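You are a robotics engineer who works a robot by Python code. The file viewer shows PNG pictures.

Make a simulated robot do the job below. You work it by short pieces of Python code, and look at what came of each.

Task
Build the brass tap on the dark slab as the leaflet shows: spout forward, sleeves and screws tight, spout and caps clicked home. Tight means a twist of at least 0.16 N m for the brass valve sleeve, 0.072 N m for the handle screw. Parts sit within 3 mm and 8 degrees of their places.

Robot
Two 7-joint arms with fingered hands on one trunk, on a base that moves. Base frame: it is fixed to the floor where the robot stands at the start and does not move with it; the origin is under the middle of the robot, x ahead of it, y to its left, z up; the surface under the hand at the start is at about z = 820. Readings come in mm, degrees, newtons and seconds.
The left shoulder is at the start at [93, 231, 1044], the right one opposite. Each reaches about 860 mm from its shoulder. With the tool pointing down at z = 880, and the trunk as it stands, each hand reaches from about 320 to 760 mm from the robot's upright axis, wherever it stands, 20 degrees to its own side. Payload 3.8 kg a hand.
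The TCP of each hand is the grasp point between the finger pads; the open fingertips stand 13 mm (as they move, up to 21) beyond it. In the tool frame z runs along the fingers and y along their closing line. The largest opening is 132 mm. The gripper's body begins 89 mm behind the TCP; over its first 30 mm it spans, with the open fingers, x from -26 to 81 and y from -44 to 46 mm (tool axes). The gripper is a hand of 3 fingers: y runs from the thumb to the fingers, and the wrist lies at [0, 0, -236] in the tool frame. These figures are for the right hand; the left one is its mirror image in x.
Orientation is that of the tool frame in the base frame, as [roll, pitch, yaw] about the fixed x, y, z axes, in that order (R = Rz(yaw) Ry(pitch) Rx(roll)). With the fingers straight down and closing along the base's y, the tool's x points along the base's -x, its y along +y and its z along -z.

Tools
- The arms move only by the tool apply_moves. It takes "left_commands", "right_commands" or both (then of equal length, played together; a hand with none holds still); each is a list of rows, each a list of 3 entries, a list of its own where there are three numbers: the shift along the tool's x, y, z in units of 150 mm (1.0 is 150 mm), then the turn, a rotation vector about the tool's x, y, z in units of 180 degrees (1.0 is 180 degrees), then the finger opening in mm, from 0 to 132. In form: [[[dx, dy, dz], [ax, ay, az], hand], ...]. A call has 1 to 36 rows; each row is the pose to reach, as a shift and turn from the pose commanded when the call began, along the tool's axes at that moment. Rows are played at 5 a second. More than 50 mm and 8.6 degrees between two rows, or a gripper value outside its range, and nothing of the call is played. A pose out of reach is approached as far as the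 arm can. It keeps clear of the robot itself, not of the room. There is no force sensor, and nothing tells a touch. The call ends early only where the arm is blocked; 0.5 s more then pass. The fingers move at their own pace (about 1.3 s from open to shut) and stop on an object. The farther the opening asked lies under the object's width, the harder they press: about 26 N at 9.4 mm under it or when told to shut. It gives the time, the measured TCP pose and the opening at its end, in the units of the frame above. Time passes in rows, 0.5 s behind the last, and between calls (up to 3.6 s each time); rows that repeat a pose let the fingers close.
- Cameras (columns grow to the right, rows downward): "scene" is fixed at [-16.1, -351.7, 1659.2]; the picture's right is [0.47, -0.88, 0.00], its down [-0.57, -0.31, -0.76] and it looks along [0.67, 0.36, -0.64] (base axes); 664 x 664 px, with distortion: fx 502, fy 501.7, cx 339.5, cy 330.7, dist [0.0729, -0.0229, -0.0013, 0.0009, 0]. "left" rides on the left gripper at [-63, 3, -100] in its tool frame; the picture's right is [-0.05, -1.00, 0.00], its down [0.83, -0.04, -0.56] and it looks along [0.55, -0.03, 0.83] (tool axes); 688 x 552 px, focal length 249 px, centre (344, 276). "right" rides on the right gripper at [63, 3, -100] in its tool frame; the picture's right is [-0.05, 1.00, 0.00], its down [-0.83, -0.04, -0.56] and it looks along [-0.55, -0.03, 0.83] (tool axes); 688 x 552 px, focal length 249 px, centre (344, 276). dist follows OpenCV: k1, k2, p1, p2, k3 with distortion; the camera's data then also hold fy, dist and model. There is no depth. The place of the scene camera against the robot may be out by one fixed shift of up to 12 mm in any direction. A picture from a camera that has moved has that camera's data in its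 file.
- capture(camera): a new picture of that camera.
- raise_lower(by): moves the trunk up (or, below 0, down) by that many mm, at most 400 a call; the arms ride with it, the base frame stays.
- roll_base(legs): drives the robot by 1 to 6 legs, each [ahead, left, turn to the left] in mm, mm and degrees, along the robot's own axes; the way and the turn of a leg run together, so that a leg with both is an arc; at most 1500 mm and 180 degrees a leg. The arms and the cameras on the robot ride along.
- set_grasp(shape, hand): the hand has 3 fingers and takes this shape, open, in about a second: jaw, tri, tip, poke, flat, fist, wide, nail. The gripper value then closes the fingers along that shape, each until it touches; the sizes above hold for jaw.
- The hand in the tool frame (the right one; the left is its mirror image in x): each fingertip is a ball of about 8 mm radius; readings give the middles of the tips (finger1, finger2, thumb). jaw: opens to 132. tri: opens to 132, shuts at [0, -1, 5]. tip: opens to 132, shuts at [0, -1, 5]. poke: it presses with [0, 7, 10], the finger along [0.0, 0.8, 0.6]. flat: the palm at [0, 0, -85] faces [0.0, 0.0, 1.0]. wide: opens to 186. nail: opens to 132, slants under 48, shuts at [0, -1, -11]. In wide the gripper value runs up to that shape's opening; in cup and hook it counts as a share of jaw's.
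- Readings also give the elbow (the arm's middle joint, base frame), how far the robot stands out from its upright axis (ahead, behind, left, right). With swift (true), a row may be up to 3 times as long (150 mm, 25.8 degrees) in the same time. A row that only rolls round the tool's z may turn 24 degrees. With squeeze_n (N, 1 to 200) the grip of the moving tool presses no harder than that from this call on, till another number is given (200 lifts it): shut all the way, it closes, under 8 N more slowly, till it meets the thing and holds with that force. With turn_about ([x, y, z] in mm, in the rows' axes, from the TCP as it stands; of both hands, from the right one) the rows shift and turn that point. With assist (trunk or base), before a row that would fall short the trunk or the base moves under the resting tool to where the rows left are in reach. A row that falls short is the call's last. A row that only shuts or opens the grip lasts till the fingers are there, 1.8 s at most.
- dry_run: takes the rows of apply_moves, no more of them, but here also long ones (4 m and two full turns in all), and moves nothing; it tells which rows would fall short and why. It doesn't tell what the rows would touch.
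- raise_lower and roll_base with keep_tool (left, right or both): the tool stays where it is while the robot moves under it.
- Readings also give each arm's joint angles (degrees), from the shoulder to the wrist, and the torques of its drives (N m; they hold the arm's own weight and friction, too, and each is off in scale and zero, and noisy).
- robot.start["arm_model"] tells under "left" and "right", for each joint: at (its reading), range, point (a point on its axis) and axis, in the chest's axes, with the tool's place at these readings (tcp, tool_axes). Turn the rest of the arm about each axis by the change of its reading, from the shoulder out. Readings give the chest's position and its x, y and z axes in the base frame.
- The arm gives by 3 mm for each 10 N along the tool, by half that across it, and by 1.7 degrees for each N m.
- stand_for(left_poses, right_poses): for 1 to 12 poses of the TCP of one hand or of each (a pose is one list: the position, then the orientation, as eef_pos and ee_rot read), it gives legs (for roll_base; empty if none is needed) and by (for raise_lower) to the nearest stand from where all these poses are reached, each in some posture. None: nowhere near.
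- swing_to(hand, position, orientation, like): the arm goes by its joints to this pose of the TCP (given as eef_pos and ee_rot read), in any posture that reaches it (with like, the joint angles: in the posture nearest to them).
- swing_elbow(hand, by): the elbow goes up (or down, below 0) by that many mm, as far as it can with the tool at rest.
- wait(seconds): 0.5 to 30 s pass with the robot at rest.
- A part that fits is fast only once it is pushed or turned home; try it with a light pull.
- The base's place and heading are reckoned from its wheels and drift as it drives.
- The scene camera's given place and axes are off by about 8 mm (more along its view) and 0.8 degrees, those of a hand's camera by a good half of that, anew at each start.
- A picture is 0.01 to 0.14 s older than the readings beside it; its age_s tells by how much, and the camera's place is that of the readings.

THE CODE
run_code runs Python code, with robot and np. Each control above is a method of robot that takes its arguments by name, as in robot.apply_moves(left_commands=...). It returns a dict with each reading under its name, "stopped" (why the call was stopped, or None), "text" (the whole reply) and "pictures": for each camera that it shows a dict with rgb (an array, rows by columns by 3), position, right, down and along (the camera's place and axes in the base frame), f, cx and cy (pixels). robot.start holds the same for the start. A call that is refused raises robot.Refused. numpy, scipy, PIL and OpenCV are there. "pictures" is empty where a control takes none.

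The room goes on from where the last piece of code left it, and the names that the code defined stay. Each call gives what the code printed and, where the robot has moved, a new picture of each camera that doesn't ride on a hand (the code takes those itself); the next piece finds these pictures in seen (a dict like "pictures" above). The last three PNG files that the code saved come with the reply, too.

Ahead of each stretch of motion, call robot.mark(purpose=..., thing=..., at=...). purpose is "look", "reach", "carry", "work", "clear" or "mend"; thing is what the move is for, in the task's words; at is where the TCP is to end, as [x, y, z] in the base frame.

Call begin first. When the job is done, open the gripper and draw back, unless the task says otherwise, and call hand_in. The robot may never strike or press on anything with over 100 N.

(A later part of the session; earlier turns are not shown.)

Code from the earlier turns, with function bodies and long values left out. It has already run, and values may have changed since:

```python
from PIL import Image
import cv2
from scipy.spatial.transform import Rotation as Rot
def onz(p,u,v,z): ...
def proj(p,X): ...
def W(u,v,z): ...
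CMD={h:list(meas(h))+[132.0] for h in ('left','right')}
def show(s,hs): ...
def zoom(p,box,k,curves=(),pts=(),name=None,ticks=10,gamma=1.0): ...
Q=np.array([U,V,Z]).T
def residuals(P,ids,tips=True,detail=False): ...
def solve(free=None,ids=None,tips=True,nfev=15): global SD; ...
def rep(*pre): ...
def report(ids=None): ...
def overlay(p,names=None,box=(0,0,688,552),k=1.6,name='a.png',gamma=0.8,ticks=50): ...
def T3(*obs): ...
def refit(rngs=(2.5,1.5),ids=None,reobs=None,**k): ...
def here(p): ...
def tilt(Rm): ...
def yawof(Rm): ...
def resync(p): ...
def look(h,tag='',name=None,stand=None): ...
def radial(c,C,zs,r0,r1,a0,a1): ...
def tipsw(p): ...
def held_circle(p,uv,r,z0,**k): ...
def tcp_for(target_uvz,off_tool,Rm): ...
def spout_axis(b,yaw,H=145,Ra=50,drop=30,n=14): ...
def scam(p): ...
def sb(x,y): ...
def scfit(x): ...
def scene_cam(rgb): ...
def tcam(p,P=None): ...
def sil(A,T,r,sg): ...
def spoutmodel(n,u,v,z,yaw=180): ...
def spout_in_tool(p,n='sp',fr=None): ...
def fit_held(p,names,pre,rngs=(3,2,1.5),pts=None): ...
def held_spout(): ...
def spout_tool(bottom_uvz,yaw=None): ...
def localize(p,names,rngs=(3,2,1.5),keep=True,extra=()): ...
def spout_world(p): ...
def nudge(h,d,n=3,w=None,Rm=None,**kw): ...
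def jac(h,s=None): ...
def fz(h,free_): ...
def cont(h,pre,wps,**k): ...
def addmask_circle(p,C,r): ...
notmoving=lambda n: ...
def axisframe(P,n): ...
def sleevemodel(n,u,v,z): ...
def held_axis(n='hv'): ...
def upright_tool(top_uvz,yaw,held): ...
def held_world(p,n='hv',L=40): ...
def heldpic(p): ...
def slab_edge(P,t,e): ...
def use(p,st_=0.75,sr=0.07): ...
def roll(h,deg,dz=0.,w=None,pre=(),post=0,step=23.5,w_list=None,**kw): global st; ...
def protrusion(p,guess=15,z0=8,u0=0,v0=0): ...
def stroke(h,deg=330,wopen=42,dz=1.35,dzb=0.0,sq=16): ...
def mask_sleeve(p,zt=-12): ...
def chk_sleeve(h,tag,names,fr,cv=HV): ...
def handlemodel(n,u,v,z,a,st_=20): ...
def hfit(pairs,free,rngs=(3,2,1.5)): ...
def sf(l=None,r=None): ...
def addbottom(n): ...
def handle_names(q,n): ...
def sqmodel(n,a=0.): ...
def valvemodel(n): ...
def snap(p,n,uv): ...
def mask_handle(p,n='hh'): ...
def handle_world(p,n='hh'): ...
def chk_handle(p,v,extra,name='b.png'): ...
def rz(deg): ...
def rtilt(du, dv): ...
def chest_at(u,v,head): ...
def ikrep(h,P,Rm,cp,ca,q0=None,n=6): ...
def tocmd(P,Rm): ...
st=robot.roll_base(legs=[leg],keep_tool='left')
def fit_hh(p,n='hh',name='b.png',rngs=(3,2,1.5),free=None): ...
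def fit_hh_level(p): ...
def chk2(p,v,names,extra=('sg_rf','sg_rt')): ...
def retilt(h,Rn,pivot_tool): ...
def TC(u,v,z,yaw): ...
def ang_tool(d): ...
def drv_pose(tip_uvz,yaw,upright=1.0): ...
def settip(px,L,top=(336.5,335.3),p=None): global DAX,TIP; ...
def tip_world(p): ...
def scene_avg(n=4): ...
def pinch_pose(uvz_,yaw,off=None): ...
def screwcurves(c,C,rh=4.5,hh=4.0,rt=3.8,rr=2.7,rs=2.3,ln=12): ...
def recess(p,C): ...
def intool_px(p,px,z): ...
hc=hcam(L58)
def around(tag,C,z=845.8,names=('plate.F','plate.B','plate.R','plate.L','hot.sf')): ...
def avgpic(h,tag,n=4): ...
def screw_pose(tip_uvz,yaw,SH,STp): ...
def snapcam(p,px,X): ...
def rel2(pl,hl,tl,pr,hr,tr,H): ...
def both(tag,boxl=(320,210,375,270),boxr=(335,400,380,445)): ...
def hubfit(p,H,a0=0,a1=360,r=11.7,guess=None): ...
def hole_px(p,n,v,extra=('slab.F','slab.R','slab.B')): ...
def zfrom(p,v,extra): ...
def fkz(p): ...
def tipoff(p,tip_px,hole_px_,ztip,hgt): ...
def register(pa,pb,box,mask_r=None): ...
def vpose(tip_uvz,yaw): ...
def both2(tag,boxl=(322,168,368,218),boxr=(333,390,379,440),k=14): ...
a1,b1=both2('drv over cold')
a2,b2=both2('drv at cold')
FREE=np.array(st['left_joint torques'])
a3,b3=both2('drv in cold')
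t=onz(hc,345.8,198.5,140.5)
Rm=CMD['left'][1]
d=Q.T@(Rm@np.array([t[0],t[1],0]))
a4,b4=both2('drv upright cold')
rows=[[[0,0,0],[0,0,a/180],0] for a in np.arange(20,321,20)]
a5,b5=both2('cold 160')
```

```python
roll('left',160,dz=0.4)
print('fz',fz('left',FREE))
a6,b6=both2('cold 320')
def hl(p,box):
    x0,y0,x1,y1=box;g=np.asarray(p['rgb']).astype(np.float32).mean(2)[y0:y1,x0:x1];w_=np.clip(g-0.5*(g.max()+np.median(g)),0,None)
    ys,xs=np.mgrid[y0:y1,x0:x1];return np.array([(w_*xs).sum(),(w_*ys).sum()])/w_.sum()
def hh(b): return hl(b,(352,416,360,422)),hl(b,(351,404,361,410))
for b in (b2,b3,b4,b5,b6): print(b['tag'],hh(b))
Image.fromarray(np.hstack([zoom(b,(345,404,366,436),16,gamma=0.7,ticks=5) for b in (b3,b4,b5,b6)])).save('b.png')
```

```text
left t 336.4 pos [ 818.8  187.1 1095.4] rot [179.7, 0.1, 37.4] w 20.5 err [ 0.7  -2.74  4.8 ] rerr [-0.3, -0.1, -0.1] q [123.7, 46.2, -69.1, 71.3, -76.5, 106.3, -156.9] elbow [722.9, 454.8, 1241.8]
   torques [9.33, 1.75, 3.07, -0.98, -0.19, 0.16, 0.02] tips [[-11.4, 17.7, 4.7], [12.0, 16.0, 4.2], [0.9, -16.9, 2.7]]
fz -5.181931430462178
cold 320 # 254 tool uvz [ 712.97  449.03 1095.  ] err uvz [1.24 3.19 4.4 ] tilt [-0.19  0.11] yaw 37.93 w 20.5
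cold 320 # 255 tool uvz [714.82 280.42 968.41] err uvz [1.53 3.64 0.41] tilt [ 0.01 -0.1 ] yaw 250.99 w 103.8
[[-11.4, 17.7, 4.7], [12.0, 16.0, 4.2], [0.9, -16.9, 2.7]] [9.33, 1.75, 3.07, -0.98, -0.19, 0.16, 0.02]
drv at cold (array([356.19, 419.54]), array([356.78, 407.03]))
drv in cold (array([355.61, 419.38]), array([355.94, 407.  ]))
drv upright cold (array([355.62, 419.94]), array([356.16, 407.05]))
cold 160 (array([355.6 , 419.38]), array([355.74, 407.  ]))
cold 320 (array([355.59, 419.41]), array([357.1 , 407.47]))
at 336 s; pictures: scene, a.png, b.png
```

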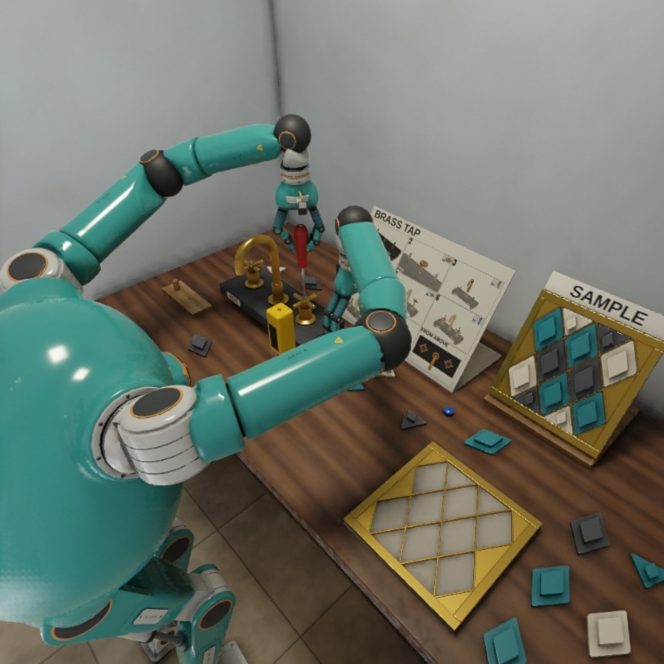

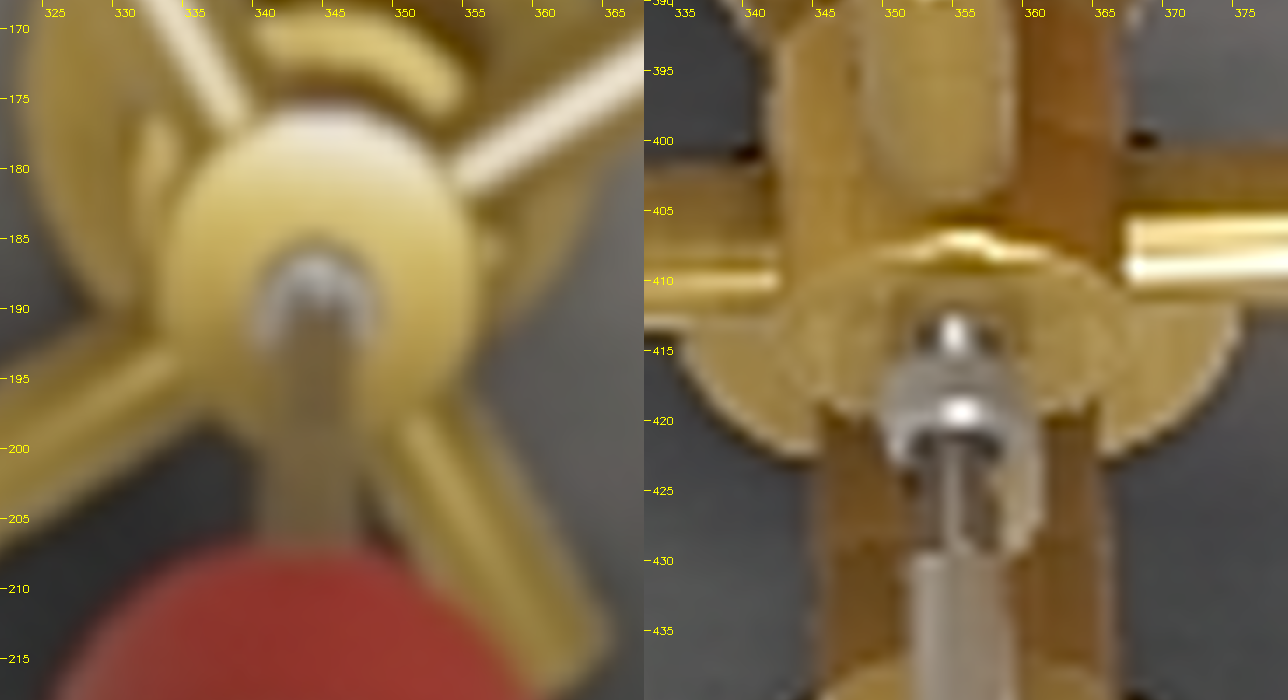

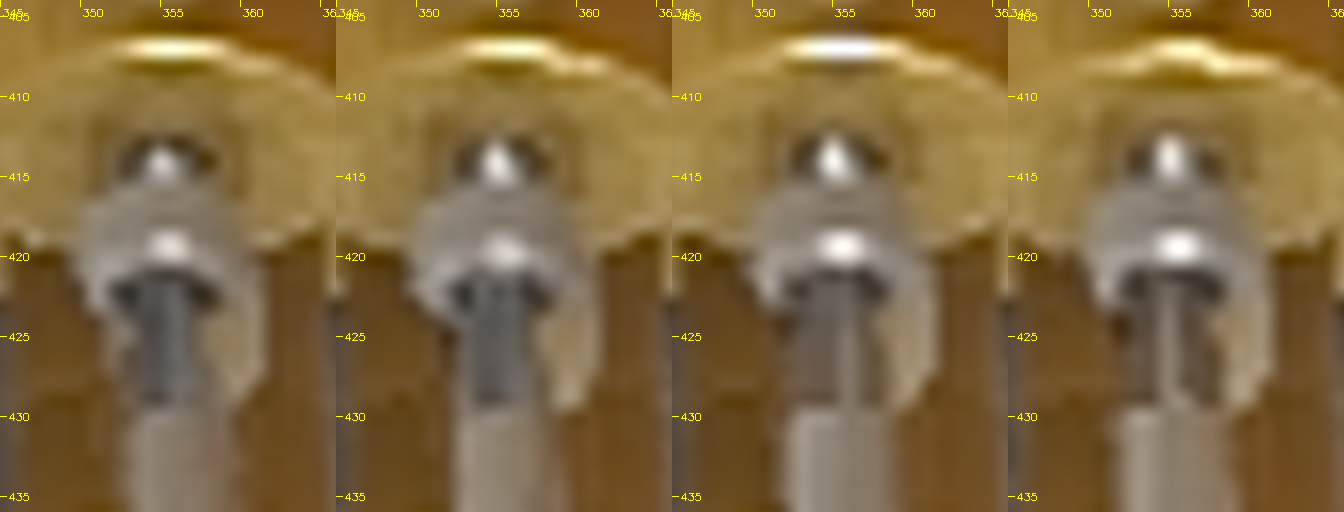

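```python
def raw(p,box,k=24,gamma=0.8):
    x0,y0,x1,y1=box;a=(np.clip(np.asarray(p['rgb']).astype(np.float32)/255,0,1)**gamma*255).astype(np.uint8)[y0:y1,x0:x1]
    im=cv2.resize(a,None,fx=k,fy=k,interpolation=cv2.INTER_NEAREST)
    for y in range(y0,y1):
        if y%5==0: cv2.putText(im,str(y),(2,int((y-y0+0.7)*k)),0,0.4,(255,255,0),1)
    return im
Image.fromarray(np.hstack([raw(b,(348,409,363,434),20) for b in (b3,b4,b5,b6)])).save('a.png')
for b in (b2,b3,b4,b5,b6):
    g=np.asarray(b['rgb']).astype(np.float32).mean(2)
    print(b['tag']);print(np.round(g[411:433,353]).astype(int));print(np.round(g[411:433,355]).astype(int));print(np.round(g[411:433,357]).astype(int))
```

```text
drv at cold
[ 70  58  68  49  59  77  91  90  89 112 104  58  58  49 112 109 117  78  48  45  51  52]
[ 79  72  79 107 117  86  88  84 104 124  79  66  62  58  78  70  66  64  60  58  60  61]
[ 80  67  49  56  76  85  87  82 103 141  89  61  67  67  84  68  68  70  69  79  82  81]
drv in cold
[ 71  63  50  36  48 101  96  94 100 113  92  28  34  62  82  51  50  55  63  53  70  76]
[ 79  69  60 176 133  90  92  85 170 149  46  50  50  45  49  50  52  54  47  97  91  92]
[ 77  67  39  44  59  89  86  82 100 123  63  26  39  55  59  61  67  73  66  80  80  82]
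drv upright cold
[ 73  65  50  34  47  92 100  96 100 111  92  33  36  66  56  64  64  71  79  87 104 105]
[ 79  73 109 216 170  91  93  89 146 167  96  51  55  55  56  59  56  56  51 101  95  96]
[ 80  71  36  42  56  84  88  84  93 135  71  32  39  51  57  57  66  70  74  82  82  86]
cold 160
[ 74  67  41  33  58  97  95  90 100 114  80  33  50  43  54  59  60  60  56 102 118 116]
[ 83  67 149 244 153  84  87  83 206 186  49  60  63  58  60  62  61  60  56 105  99 100]
[ 81  71  41  43  72  85  86  80 136 142  42  33  47  54  54  58  60  60  58  86  86  86]
cold 320
[ 77  69  52  33  56  97  97  96 106 122  46  27  46  43  43  56  53  54  49 117 109 110]
[ 84  65 172 222 144  88  92  86 207 193  52  67  76  87  90  92  93  94  93  88  87  89]
[ 83  66  69  46  62  89  90  81 139 140  45  29  50  51  49  48  49  48  53  85  84  87]
at 336 s; pictures: a.png
```

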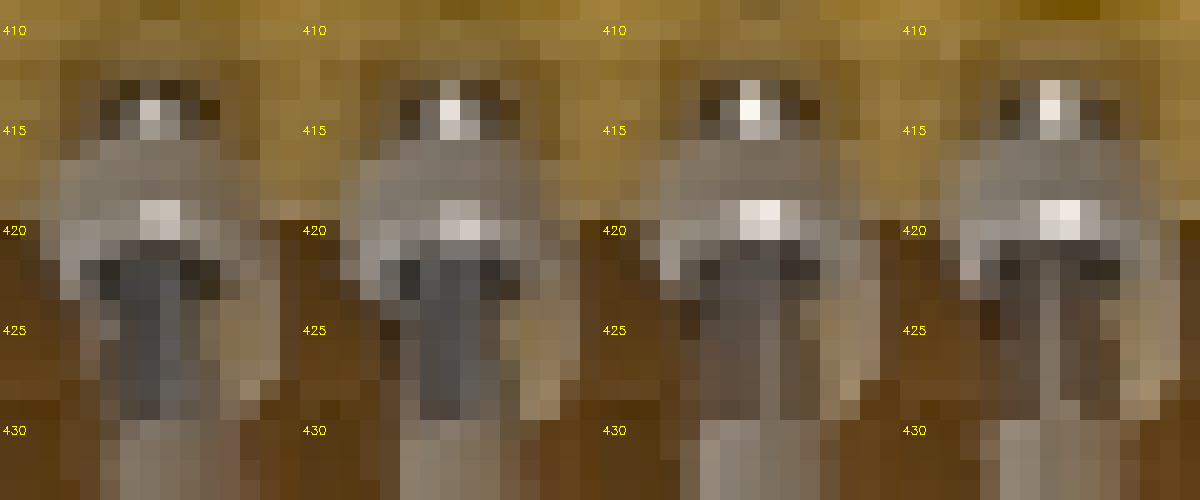

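```python
def rollz(h,segs,step=23.5,**kw):
    """segs: (deg, dz, n) pieces about/along the tool's z, played in one call; dz>0 is down"""
    global st
    P,Rm,w=CMD[h];rows=[];A=0.;D=0.
    for deg,dz,n in segs:
        if deg:
            m=int(np.ceil(abs(deg)/step));m+=1 if m>4 else 0;m=max(m,n)
            v=np.ones(m)
            if m>5: v[0]=v[-1]=0.5
            t=np.cumsum(v)/v.sum()
        else: t=0.5-0.5*np.cos(np.pi*np.arange(1,n+1)/n)
        rows+=[[[0,0,float((D+dz*x)/150)],[0,0,float((A+deg*x)/180)],float(w)] for x in t];A+=deg;D+=dz
    r=robot.apply_moves(**{h+'_commands':rows},**kw);st=r
    CMD[h]=[P+Rm[:,2]*D,Rm@Rot.from_euler('z',A,degrees=True).as_matrix(),w]
    show(r,[h]);print('   torques',r[h+'_joint torques'],'tips',r[h+'_fingertips'])
    if r['stopped']: print(r['text'])
    return r
rollz('left',[(0,-10,3),(-270,0,0)])
FREE2=np.array(st['left_joint torques'])
a7,b7=both2('cold back 1')
Image.fromarray(np.hstack([raw(b,(348,409,363,434),20) for b in (b1,b2,b6,b7)])).save('b.png')
```

```text
left t 340.0 pos [ 818.3  188.6 1101.8] rot [-179.8, -0.1, -52.4] w 20.6 err [ 0.2  -1.24  1.2 ] rerr [0.04, -0.22, 0.1] q [142.8, 47.0, -104.0, 70.7, -53.5, 90.2, 105.1] elbow [682.2, 456.0, 1316.8]
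   torques [12.01, 1.91, 4.19, -2.93, 0.08, -0.01, 0.05] tips [[-11.4, 17.7, 4.7], [12.0, 16.0, 4.2], [0.3, -16.9, 4.5]]
cold back 1 # 256 tool uvz [ 712.68  450.8  1100.62] err uvz [0.95 4.96 0.02] tilt [-0.21 -0.14] yaw 308.18 w 20.6
cold back 1 # 257 tool uvz [715.21 280.68 968.21] err uvz [1.92 3.91 0.21] tilt [ 0.03 -0.1 ] yaw 251.0 w 103.8
[[-11.4, 17.7, 4.7], [12.0, 16.0, 4.2], [0.3, -16.9, 4.5]] [12.01, 1.91, 4.19, -2.93, 0.08, -0.01, 0.05]
at 340 s; pictures: scene, a.png, b.png
```

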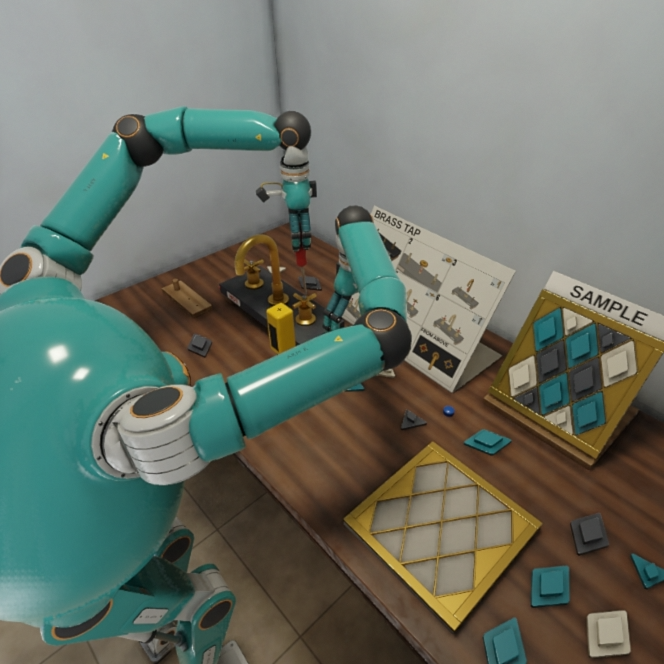

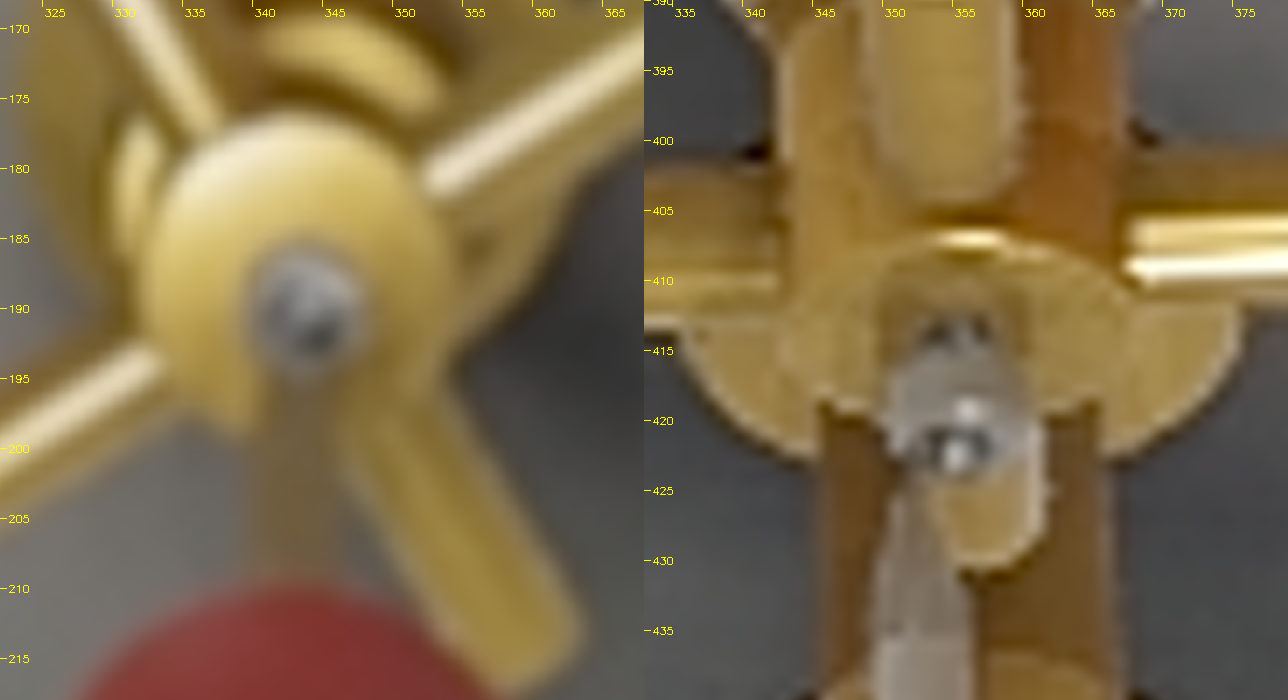

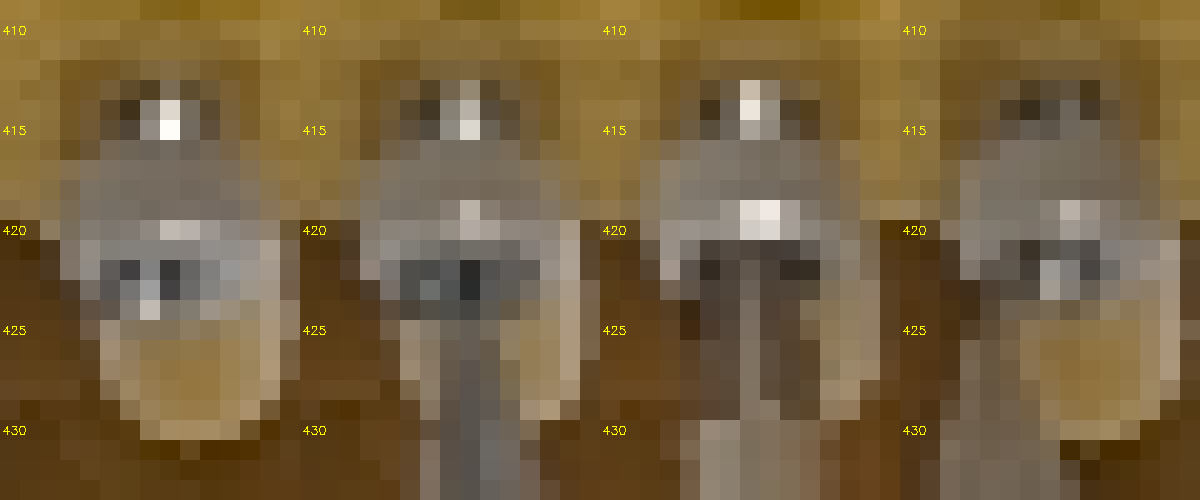

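```python
SCC=np.array([714.7,448.5,953.7])
X,cl,cr=rel2(a7,(343.6,190.3),(343.2,195.3),b7,(355.6,421.5),(352.4,425.4),SCC)
print(onz(hc,343.2,195.3,143.5))
Image.fromarray(np.hstack([zoom(a,(325,175,362,225),10,gamma=0.7,ticks=5) for a in (a2,a6,a7)])).save('a.png')
Image.fromarray(np.hstack([zoom(a,(280,150,410,370),3,gamma=0.7,ticks=20) for a in (a2,a6,a7)])).save('b.png')
```

```text
shifts [ 1.28 -1.64  0.51] [0.6  0.47 0.96] tip-hole [ 2.95 -2.2   4.27] miss [0.1, 0.1]
[  4.56   0.94 143.5 ]
at 340 s; pictures: a.png, b.png
```

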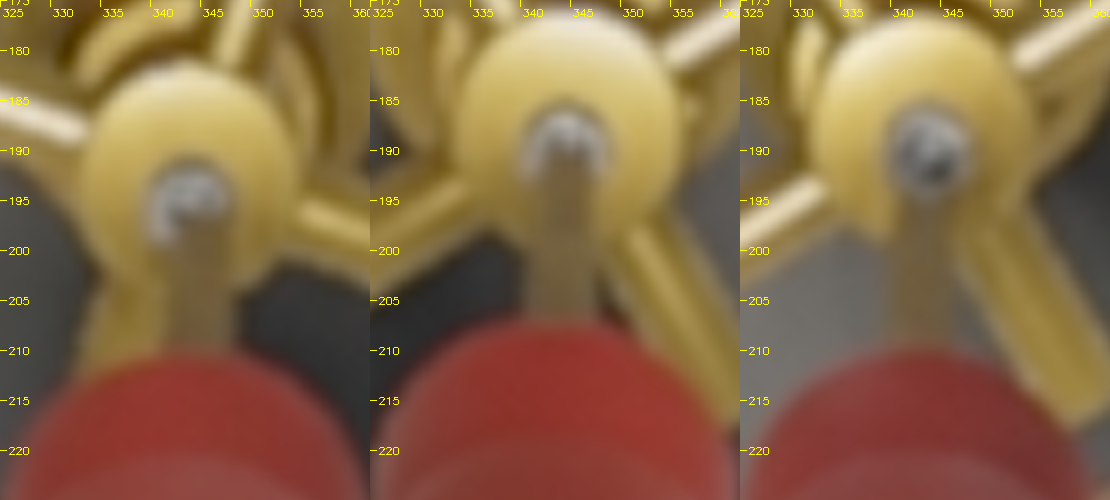

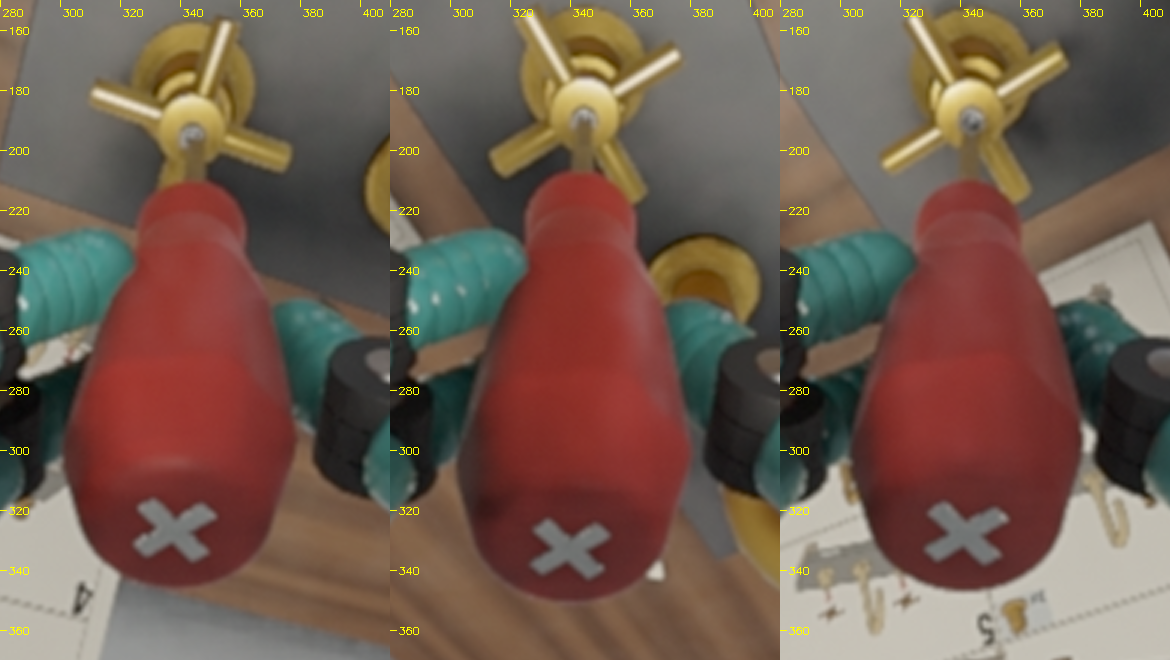

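```python
TP=np.array([4.3,0.8,0.])
def rolltip(segs,h='left',step=23.5,**kw):
    """segs: (deg,(du,dv,dz up),n): roll about the vertical through the driver's tip, and shifts in table axes"""
    global st
    P,Rm,w=CMD[h];rows=[];A=0.;D=np.zeros(3)
    for deg,d,n in segs:
        d=Rm.T@W(*d)
        if deg:
            m=int(np.ceil(abs(deg)/step));m+=1 if m>4 else 0;m=max(m,n)
            v=np.ones(m)
            if m>5: v[0]=v[-1]=0.5
            t=np.cumsum(v)/v.sum()
        else: t=0.5-0.5*np.cos(np.pi*np.arange(1,n+1)/n)
        for x in t:
            a=A+deg*x;s=D+d*x+TP-Rot.from_euler('z',a,degrees=True).apply(TP)
            rows.append([[float(y/150) for y in s],[0,0,float(a/180)],float(w)])
        A+=deg;D=D+d
    r=robot.apply_moves(**{h+'_commands':rows},**kw);st=r
    CMD[h]=[P+Rm@s,Rm@Rot.from_euler('z',A,degrees=True).as_matrix(),w]
    show(r,[h]);print('   torques',r[h+'_joint torques'],'tips',r[h+'_fingertips'])
    if r['stopped']: print(r['text'])
    return r
rolltip([(0,(-2.7,2.0,-2),4),(0,(0,0,-8.5),5)])
print('fz',fz('left',FREE2))
a8,b8=both2('cold in 2')
```

```text
left t 341.8 pos [ 816.   192.  1097.7] rot [-179.8, -0.3, -52.6] w 20.2 err [-0.2  -0.61  7.6 ] rerr [-0.12, -0.34, -0.09] q [142.6, 47.8, -103.9, 72.4, -53.9, 89.3, 105.6] elbow [681.2, 460.3, 1319.0]
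   torques [8.4, 1.12, 2.47, -2.06, 0.0, -0.04, 0.01] tips [[-11.8, 18.4, 4.5], [12.0, 16.0, 4.2], [-0.2, -18.1, 2.5]]
fz -6.894254306860288
cold in 2 # 258 tool uvz [ 709.89  452.11 1097.38] err uvz [0.86 4.27 7.28] tilt [-0.39  0.01] yaw 307.92 w 20.2
cold in 2 # 259 tool uvz [714.72 280.71 968.32] err uvz [1.43 3.94 0.32] tilt [ 0.   -0.11] yaw 251.0 w 103.8
[[-11.8, 18.4, 4.5], [12.0, 16.0, 4.2], [-0.2, -18.1, 2.5]] [8.4, 1.12, 2.47, -2.06, 0.0, -0.04, 0.01]
at 342 s; pictures: scene, a.png
```

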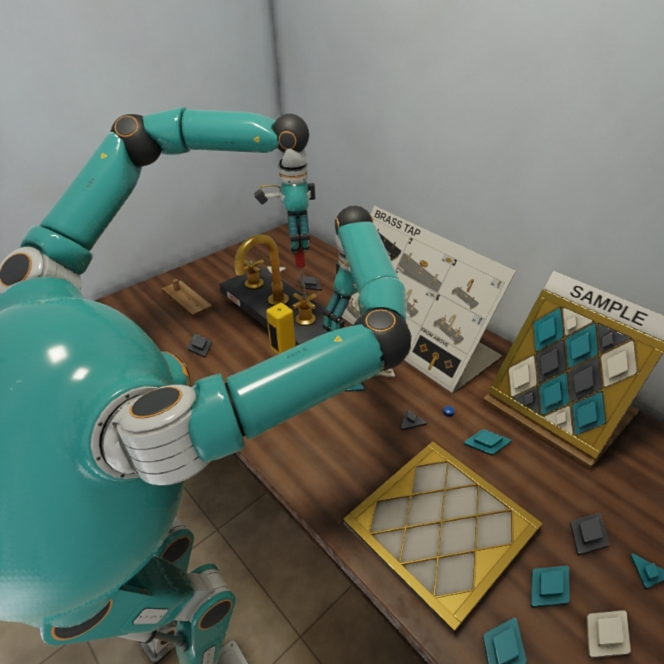

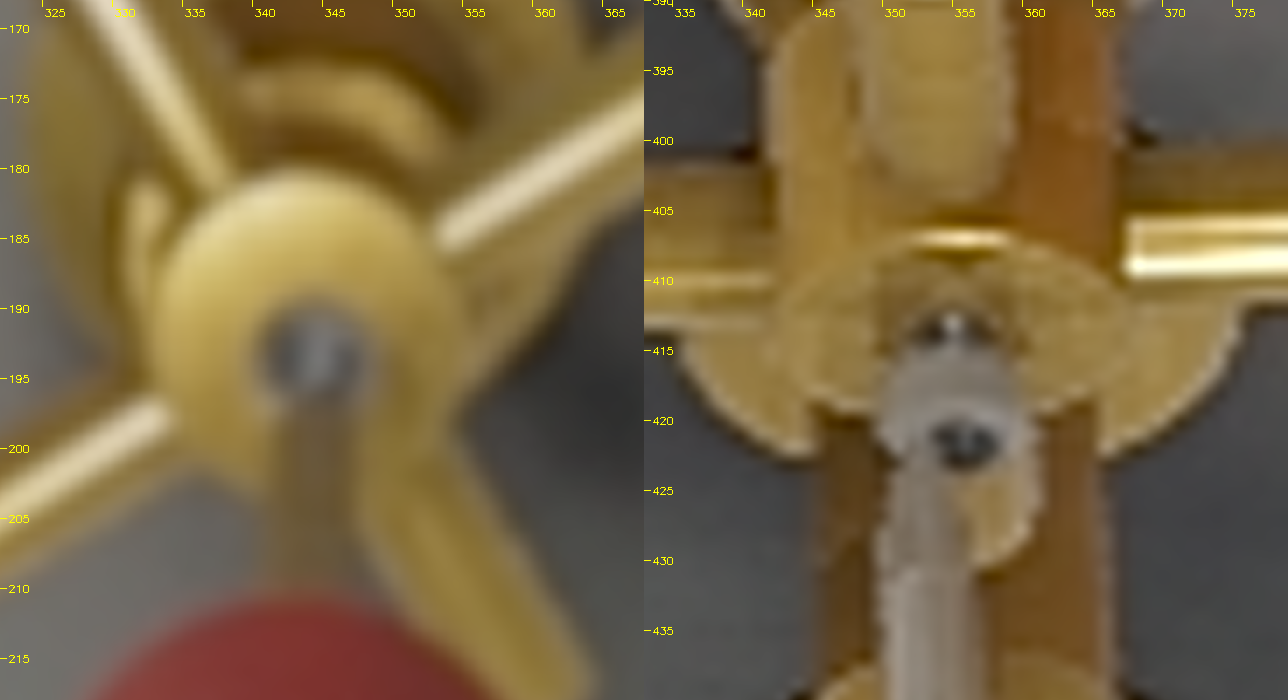

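```python
robot.mark(purpose='mend',thing='screwdriver tip into the cold handle screw',at=[float(x) for x in CMD['left'][0]])
rolltip([(0,(0,0,10.5),5)])
a9,b9=both2('cold up 2')
```

```text
left t 343.1 pos [ 816.3  192.  1100. ] rot [-179.8, 0.0, -52.5] w 20.1 err [ 0.1  -0.61 -0.6 ] rerr [0.12, -0.16, 0.0] q [142.8, 47.5, -103.8, 71.6, -53.7, 90.1, 105.3] elbow [683.2, 456.8, 1318.5]
   torques [12.19, 1.88, 4.49, -2.72, 0.0, -0.01, 0.08] tips [[-11.8, 18.4, 4.5], [12.0, 16.0, 4.2], [-0.2, -16.4, 4.6]]
cold up 2 # 260 tool uvz [ 711.12  450.71 1098.74] err uvz [ 2.09  2.87 -1.86] tilt [-0.1 -0.1] yaw 307.82 w 20.1
cold up 2 # 261 tool uvz [715.36 280.71 968.61] err uvz [2.07 3.93 0.61] tilt [-0.  -0.1] yaw 251.0 w 103.8
[[-11.8, 18.4, 4.5], [12.0, 16.0, 4.2], [-0.2, -16.4, 4.6]] [12.19, 1.88, 4.49, -2.72, 0.0, -0.01, 0.08]
at 343 s; pictures: scene, a.png
```

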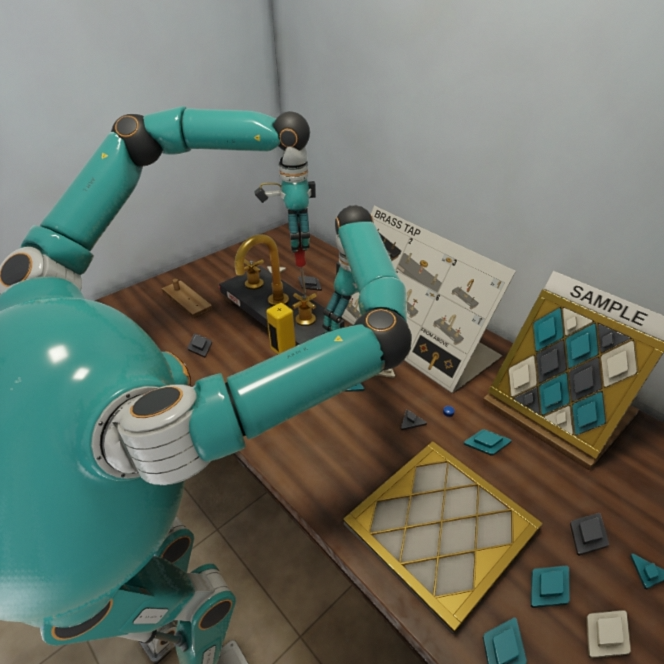

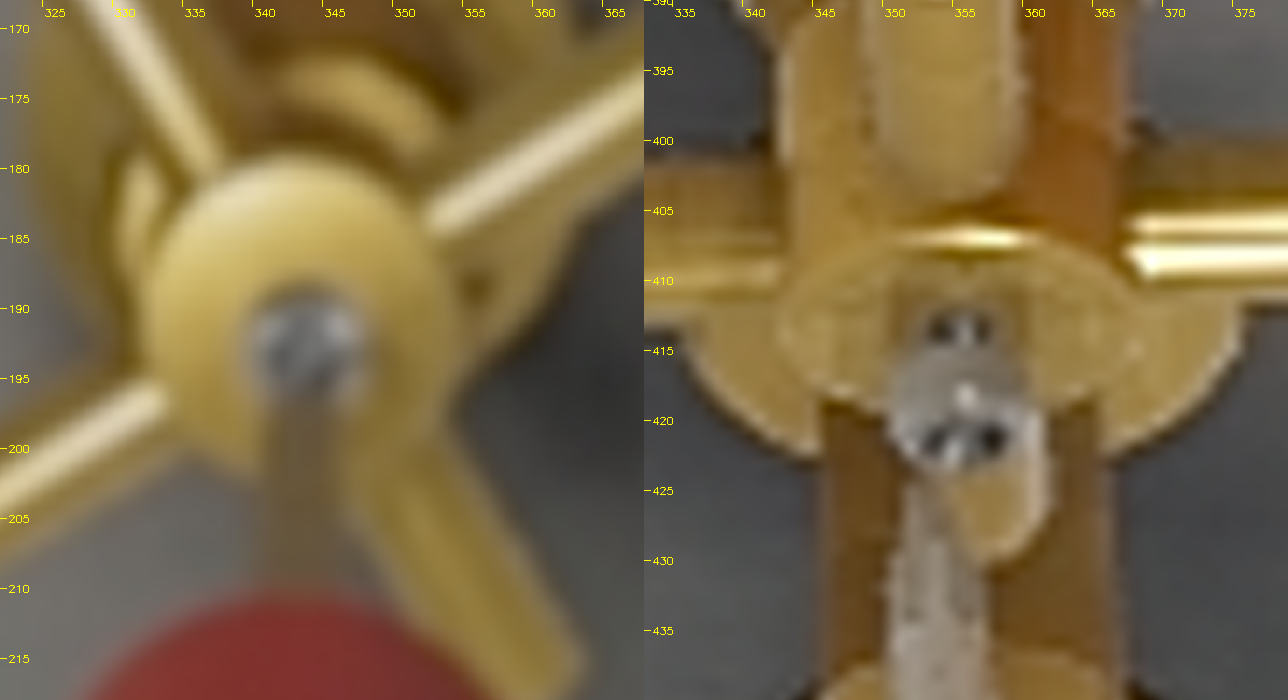

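```python
X,cl,cr=rel2(a9,(343.8,192.8),(343.4,197.7),b9,(355.8,421.0),(353.2,423.4),SCC)
t=onz(hc,343.4,197.7,143.5);print(t)
TP=np.array([t[0],t[1],0])
e=X-SCC
rolltip([(0,(-e[0],-e[1],1.0),6)])
a10,b10=both2('cold over 2')
```

```text
shifts [ 1.37 -0.65  0.42] [0.64 0.48 0.98] tip-hole [ 2.74 -2.33  3.22] miss [0.4, 0.4]
[  6.91   0.61 143.5 ]
left t 344.6 pos [ 814.1  195.5 1101.9] rot [-179.7, -0.1, -52.7] w 20.1 err [-0.27 -0.2   0.3 ] rerr [0.1, -0.3, -0.2] q [143.1, 48.5, -103.8, 73.0, -53.7, 89.9, 105.7] elbow [683.5, 462.4, 1321.4]
   torques [12.09, 2.4, 4.52, -2.97, -0.01, 0.05, 0.04] tips [[-11.8, 18.4, 4.5], [12.0, 16.0, 4.2], [-0.2, -16.4, 4.6]]
cold over 2 # 262 tool uvz [ 706.18  455.05 1100.41] err uvz [-0.11  4.88 -1.19] tilt [-0.12 -0.18] yaw 307.84 w 20.1
cold over 2 # 263 tool uvz [715.3  280.71 968.31] err uvz [2.02 3.94 0.31] tilt [ 0.03 -0.1 ] yaw 251.0 w 103.8
[[-11.8, 18.4, 4.5], [12.0, 16.0, 4.2], [-0.2, -16.4, 4.6]] [12.09, 2.4, 4.52, -2.97, -0.01, 0.05, 0.04]
at 345 s; pictures: scene, a.png
```

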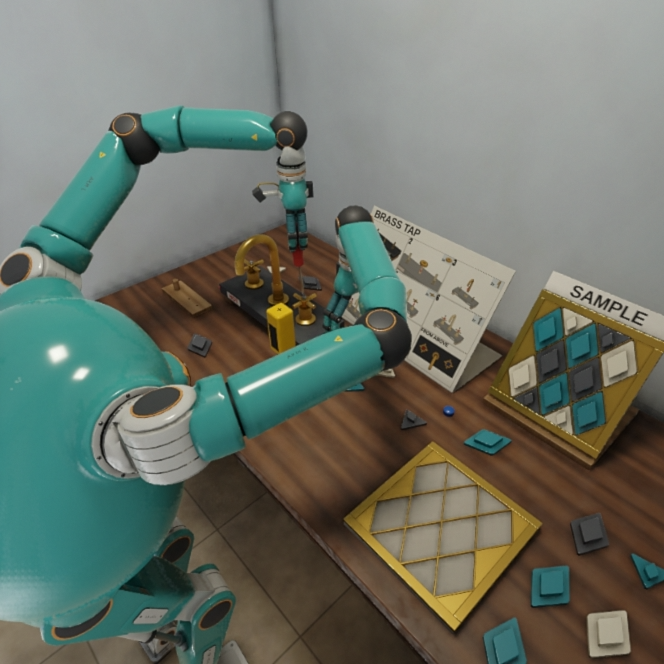

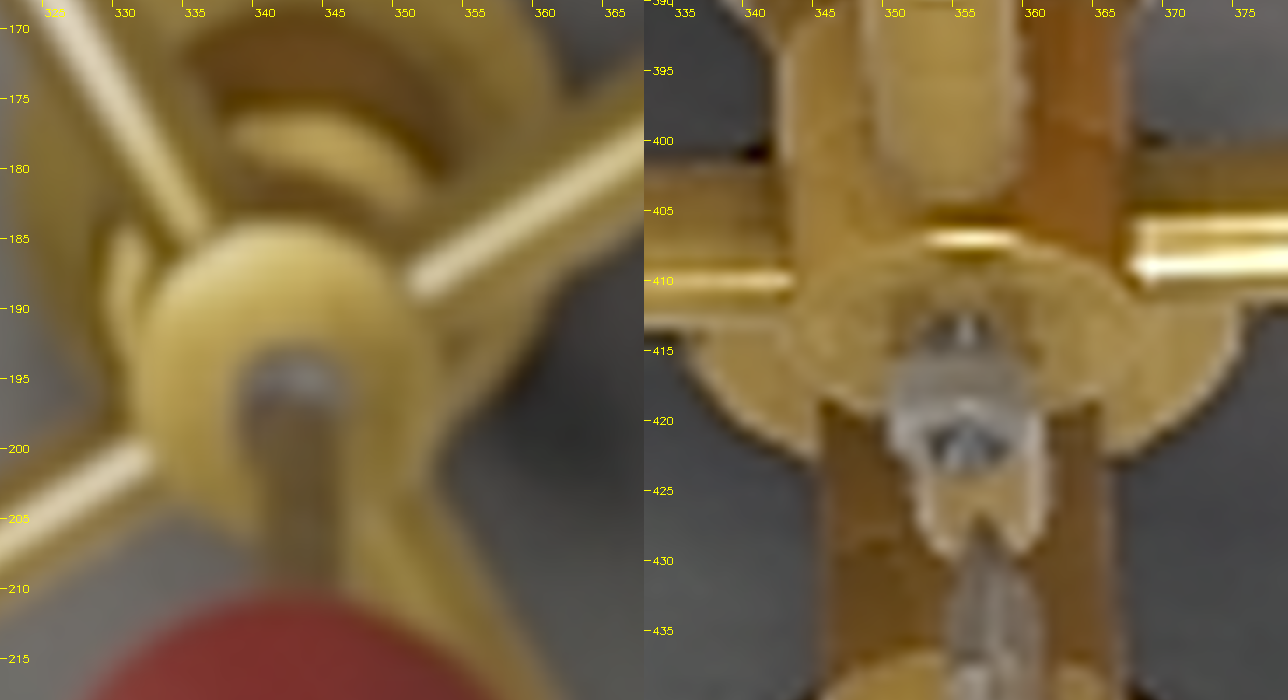

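```python
X,cl,cr=rel2(a10,(342.9,197.0),(343.4,197.7),b10,(356.0,421.3),(357.3,427.0),SCC)
e=X-SCC
rolltip([(0,(-0.6*e[0],-0.6*e[1],-4.5),6)])
a11,b11=both2('cold at 2')
```

```text
shifts [ 2.58 -2.03  0.94] [0.87 0.49 1.  ] tip-hole [-0.63  0.71  4.54] miss [0.3, 0.3]
left t 345.9 pos [ 814.1  195.5 1097.9] rot [-179.7, 0.0, -52.7] w 20.1 err [-0.48  0.32  0.8 ] rerr [0.18, -0.24, -0.2] q [142.8, 48.5, -103.9, 73.4, -53.9, 89.5, 105.9] elbow [685.0, 463.3, 1319.3]
   torques [11.74, 2.66, 4.28, -2.96, -0.02, 0.01, 0.03] tips [[-11.8, 18.4, 4.5], [12.0, 16.0, 4.2], [-0.2, -16.4, 4.6]]
cold at 2 # 264 tool uvz [ 706.99  455.8  1097.36] err uvz [0.33 6.05 0.26] tilt [-0.12 -0.09] yaw 307.8 w 20.1
cold at 2 # 265 tool uvz [715.3  280.71 968.21] err uvz [2.02 3.94 0.21] tilt [ 0.03 -0.1 ] yaw 251.0 w 103.8
[[-11.8, 18.4, 4.5], [12.0, 16.0, 4.2], [-0.2, -16.4, 4.6]] [11.74, 2.66, 4.28, -2.96, -0.02, 0.01, 0.03]
at 346 s; pictures: scene, a.png
```

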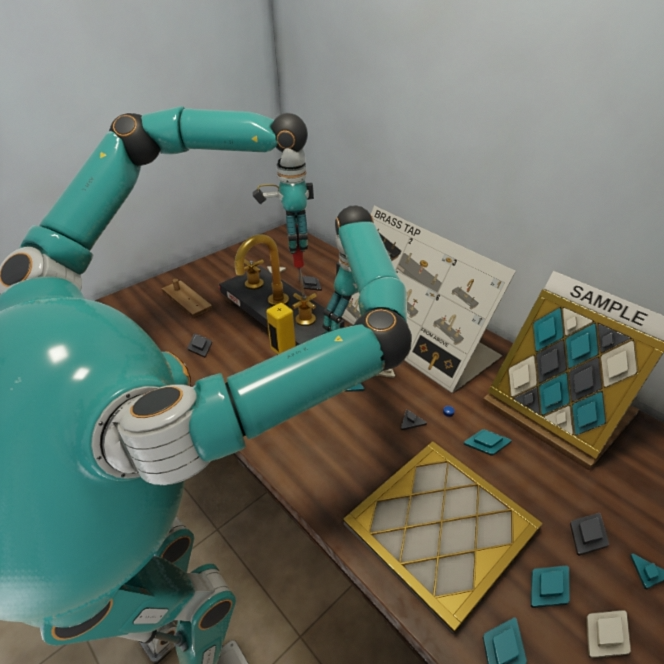

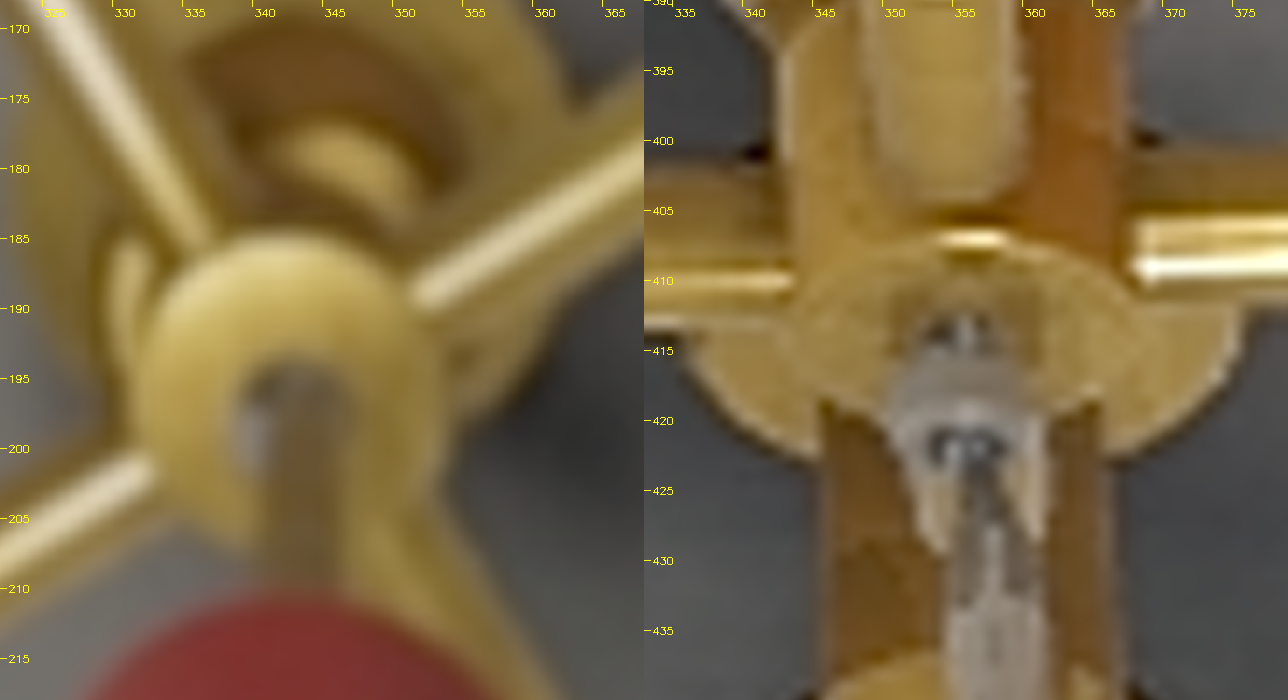

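```python
robot.mark(purpose='work',thing='cold handle screw',at=[float(x) for x in CMD['left'][0]+W(0,0,-7)])
FREE2=np.array(st['left_joint torques'])
rolltip([(0,(0.6,-0.4,-7.3),6)])
print('fz',fz('left',FREE2))
a12,b12=both2('cold in 2b')
```

```text
left t 347.2 pos [ 815.3  195.1 1094.9] rot [-179.9, -0.2, -52.6] w 20.2 err [0.28 0.5  5.1 ] rerr [-0.1, -0.2, -0.1] q [142.5, 48.7, -103.8, 73.8, -54.1, 89.0, 106.0] elbow [682.8, 465.0, 1318.8]
   torques [8.06, 1.31, 2.71, -1.43, -0.15, -0.11, -0.01] tips [[-11.8, 18.4, 4.5], [12.0, 16.0, 4.2], [-0.2, -16.4, 4.6]]
fz -7.488749421628866
cold in 2b # 266 tool uvz [ 707.23  455.55 1094.99] err uvz [-0.03  6.21  5.19] tilt [-0.36  0.1 ] yaw 307.88 w 20.2
cold in 2b # 267 tool uvz [714.84 280.65 968.32] err uvz [1.56 3.87 0.32] tilt [ 0.   -0.11] yaw 250.99 w 103.8
[[-11.8, 18.4, 4.5], [12.0, 16.0, 4.2], [-0.2, -16.4, 4.6]] [8.06, 1.31, 2.71, -1.43, -0.15, -0.11, -0.01]
at 347 s; pictures: scene, a.png
```

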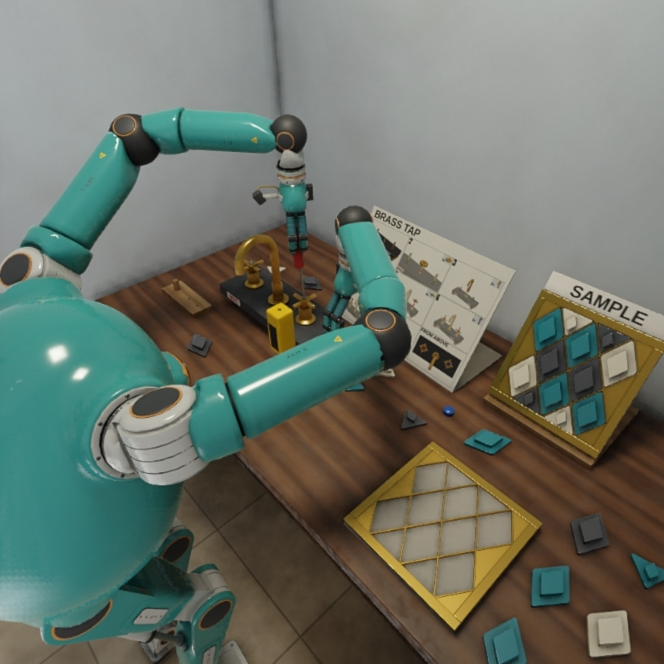

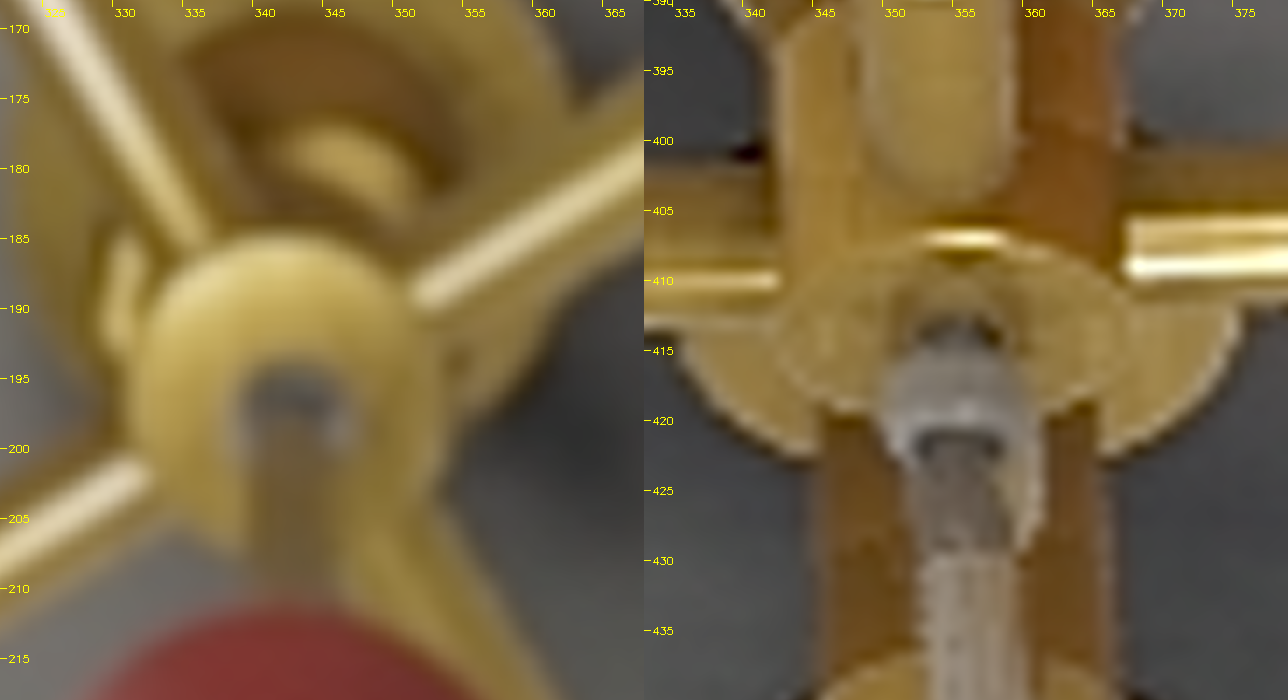

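```python
rolltip([(270,(0,0,-0.5),0)])
print('fz',fz('left',FREE2))
a13,b13=both2('cold 590')
Image.fromarray(np.hstack([raw(b,(348,409,363,434),20) for b in (b4,b6,b12,b13)])).save('b.png')
```

```text
Traceback (most recent call last):
  File "code240", line 1, in <module>
    rolltip([(270,(0,0,-0.5),0)])
    ~~~~~~~^^^^^^^^^^^^^^^^^^^^^^
  File "code235", line 18, in rolltip
    r=robot.apply_moves(**{h+'_commands':rows},**kw);st=r
Refused: row 2 steps farther than a row can; nothing moved
at 347 s; pictures: scene
```

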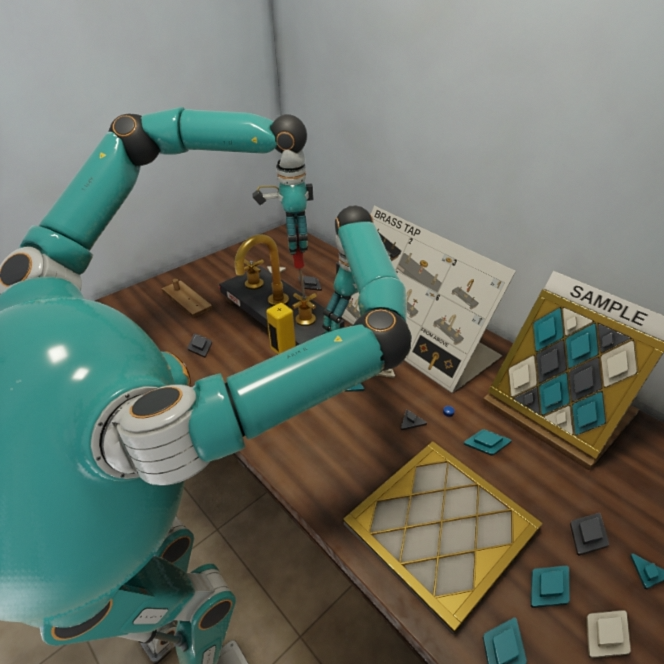

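```python
t=onz(hc,342.9,198.0,140.5);print(t)
Rm=CMD['left'][1];d=Q.T@(Rm@np.array([t[0],t[1],0]));print(d)
nudge('left',(d[0],d[1],3.6),n=7,squeeze_n=4)
print('fz',fz('left',FREE2),st['left_fingertips'])
a13,b13=both2('cold eased')
Image.fromarray(np.hstack([zoom(a,(280,150,410,370),3,gamma=0.7,ticks=20) for a in (a12,a13)])).save('b.png')
```

```text
[  6.35   1.13 140.5 ]
[ 4.67 -4.45  0.  ]
left t 348.8 pos [ 819.   189.8 1096.6] rot [-179.8, -0.1, -52.6] w 19.0 err [1.01 0.93 3.2 ] rerr [0.04, -0.22, -0.1] q [142.2, 47.2, -103.7, 71.3, -54.0, 89.7, 105.3] elbow [683.0, 455.2, 1316.6]
fz -3.8200092119386393 [[-11.8, 18.4, 4.5], [12.7, 17.0, 4.8], [-0.1, -19.2, 5.4]]
cold eased # 268 tool uvz [ 714.21  450.9  1095.71] err uvz [2.28 6.   2.31] tilt [-0.32  0.01] yaw 308.04 w 19.0
cold eased # 269 tool uvz [715.03 280.7  968.41] err uvz [1.74 3.93 0.41] tilt [ 0.01 -0.1 ] yaw 250.99 w 103.8
[[-11.8, 18.4, 4.5], [12.7, 17.0, 4.8], [-0.1, -19.2, 5.4]] [9.92, 1.64, 3.36, -2.45, 0.04, 0.0, 0.02]
at 349 s; pictures: scene, a.png, b.png
```

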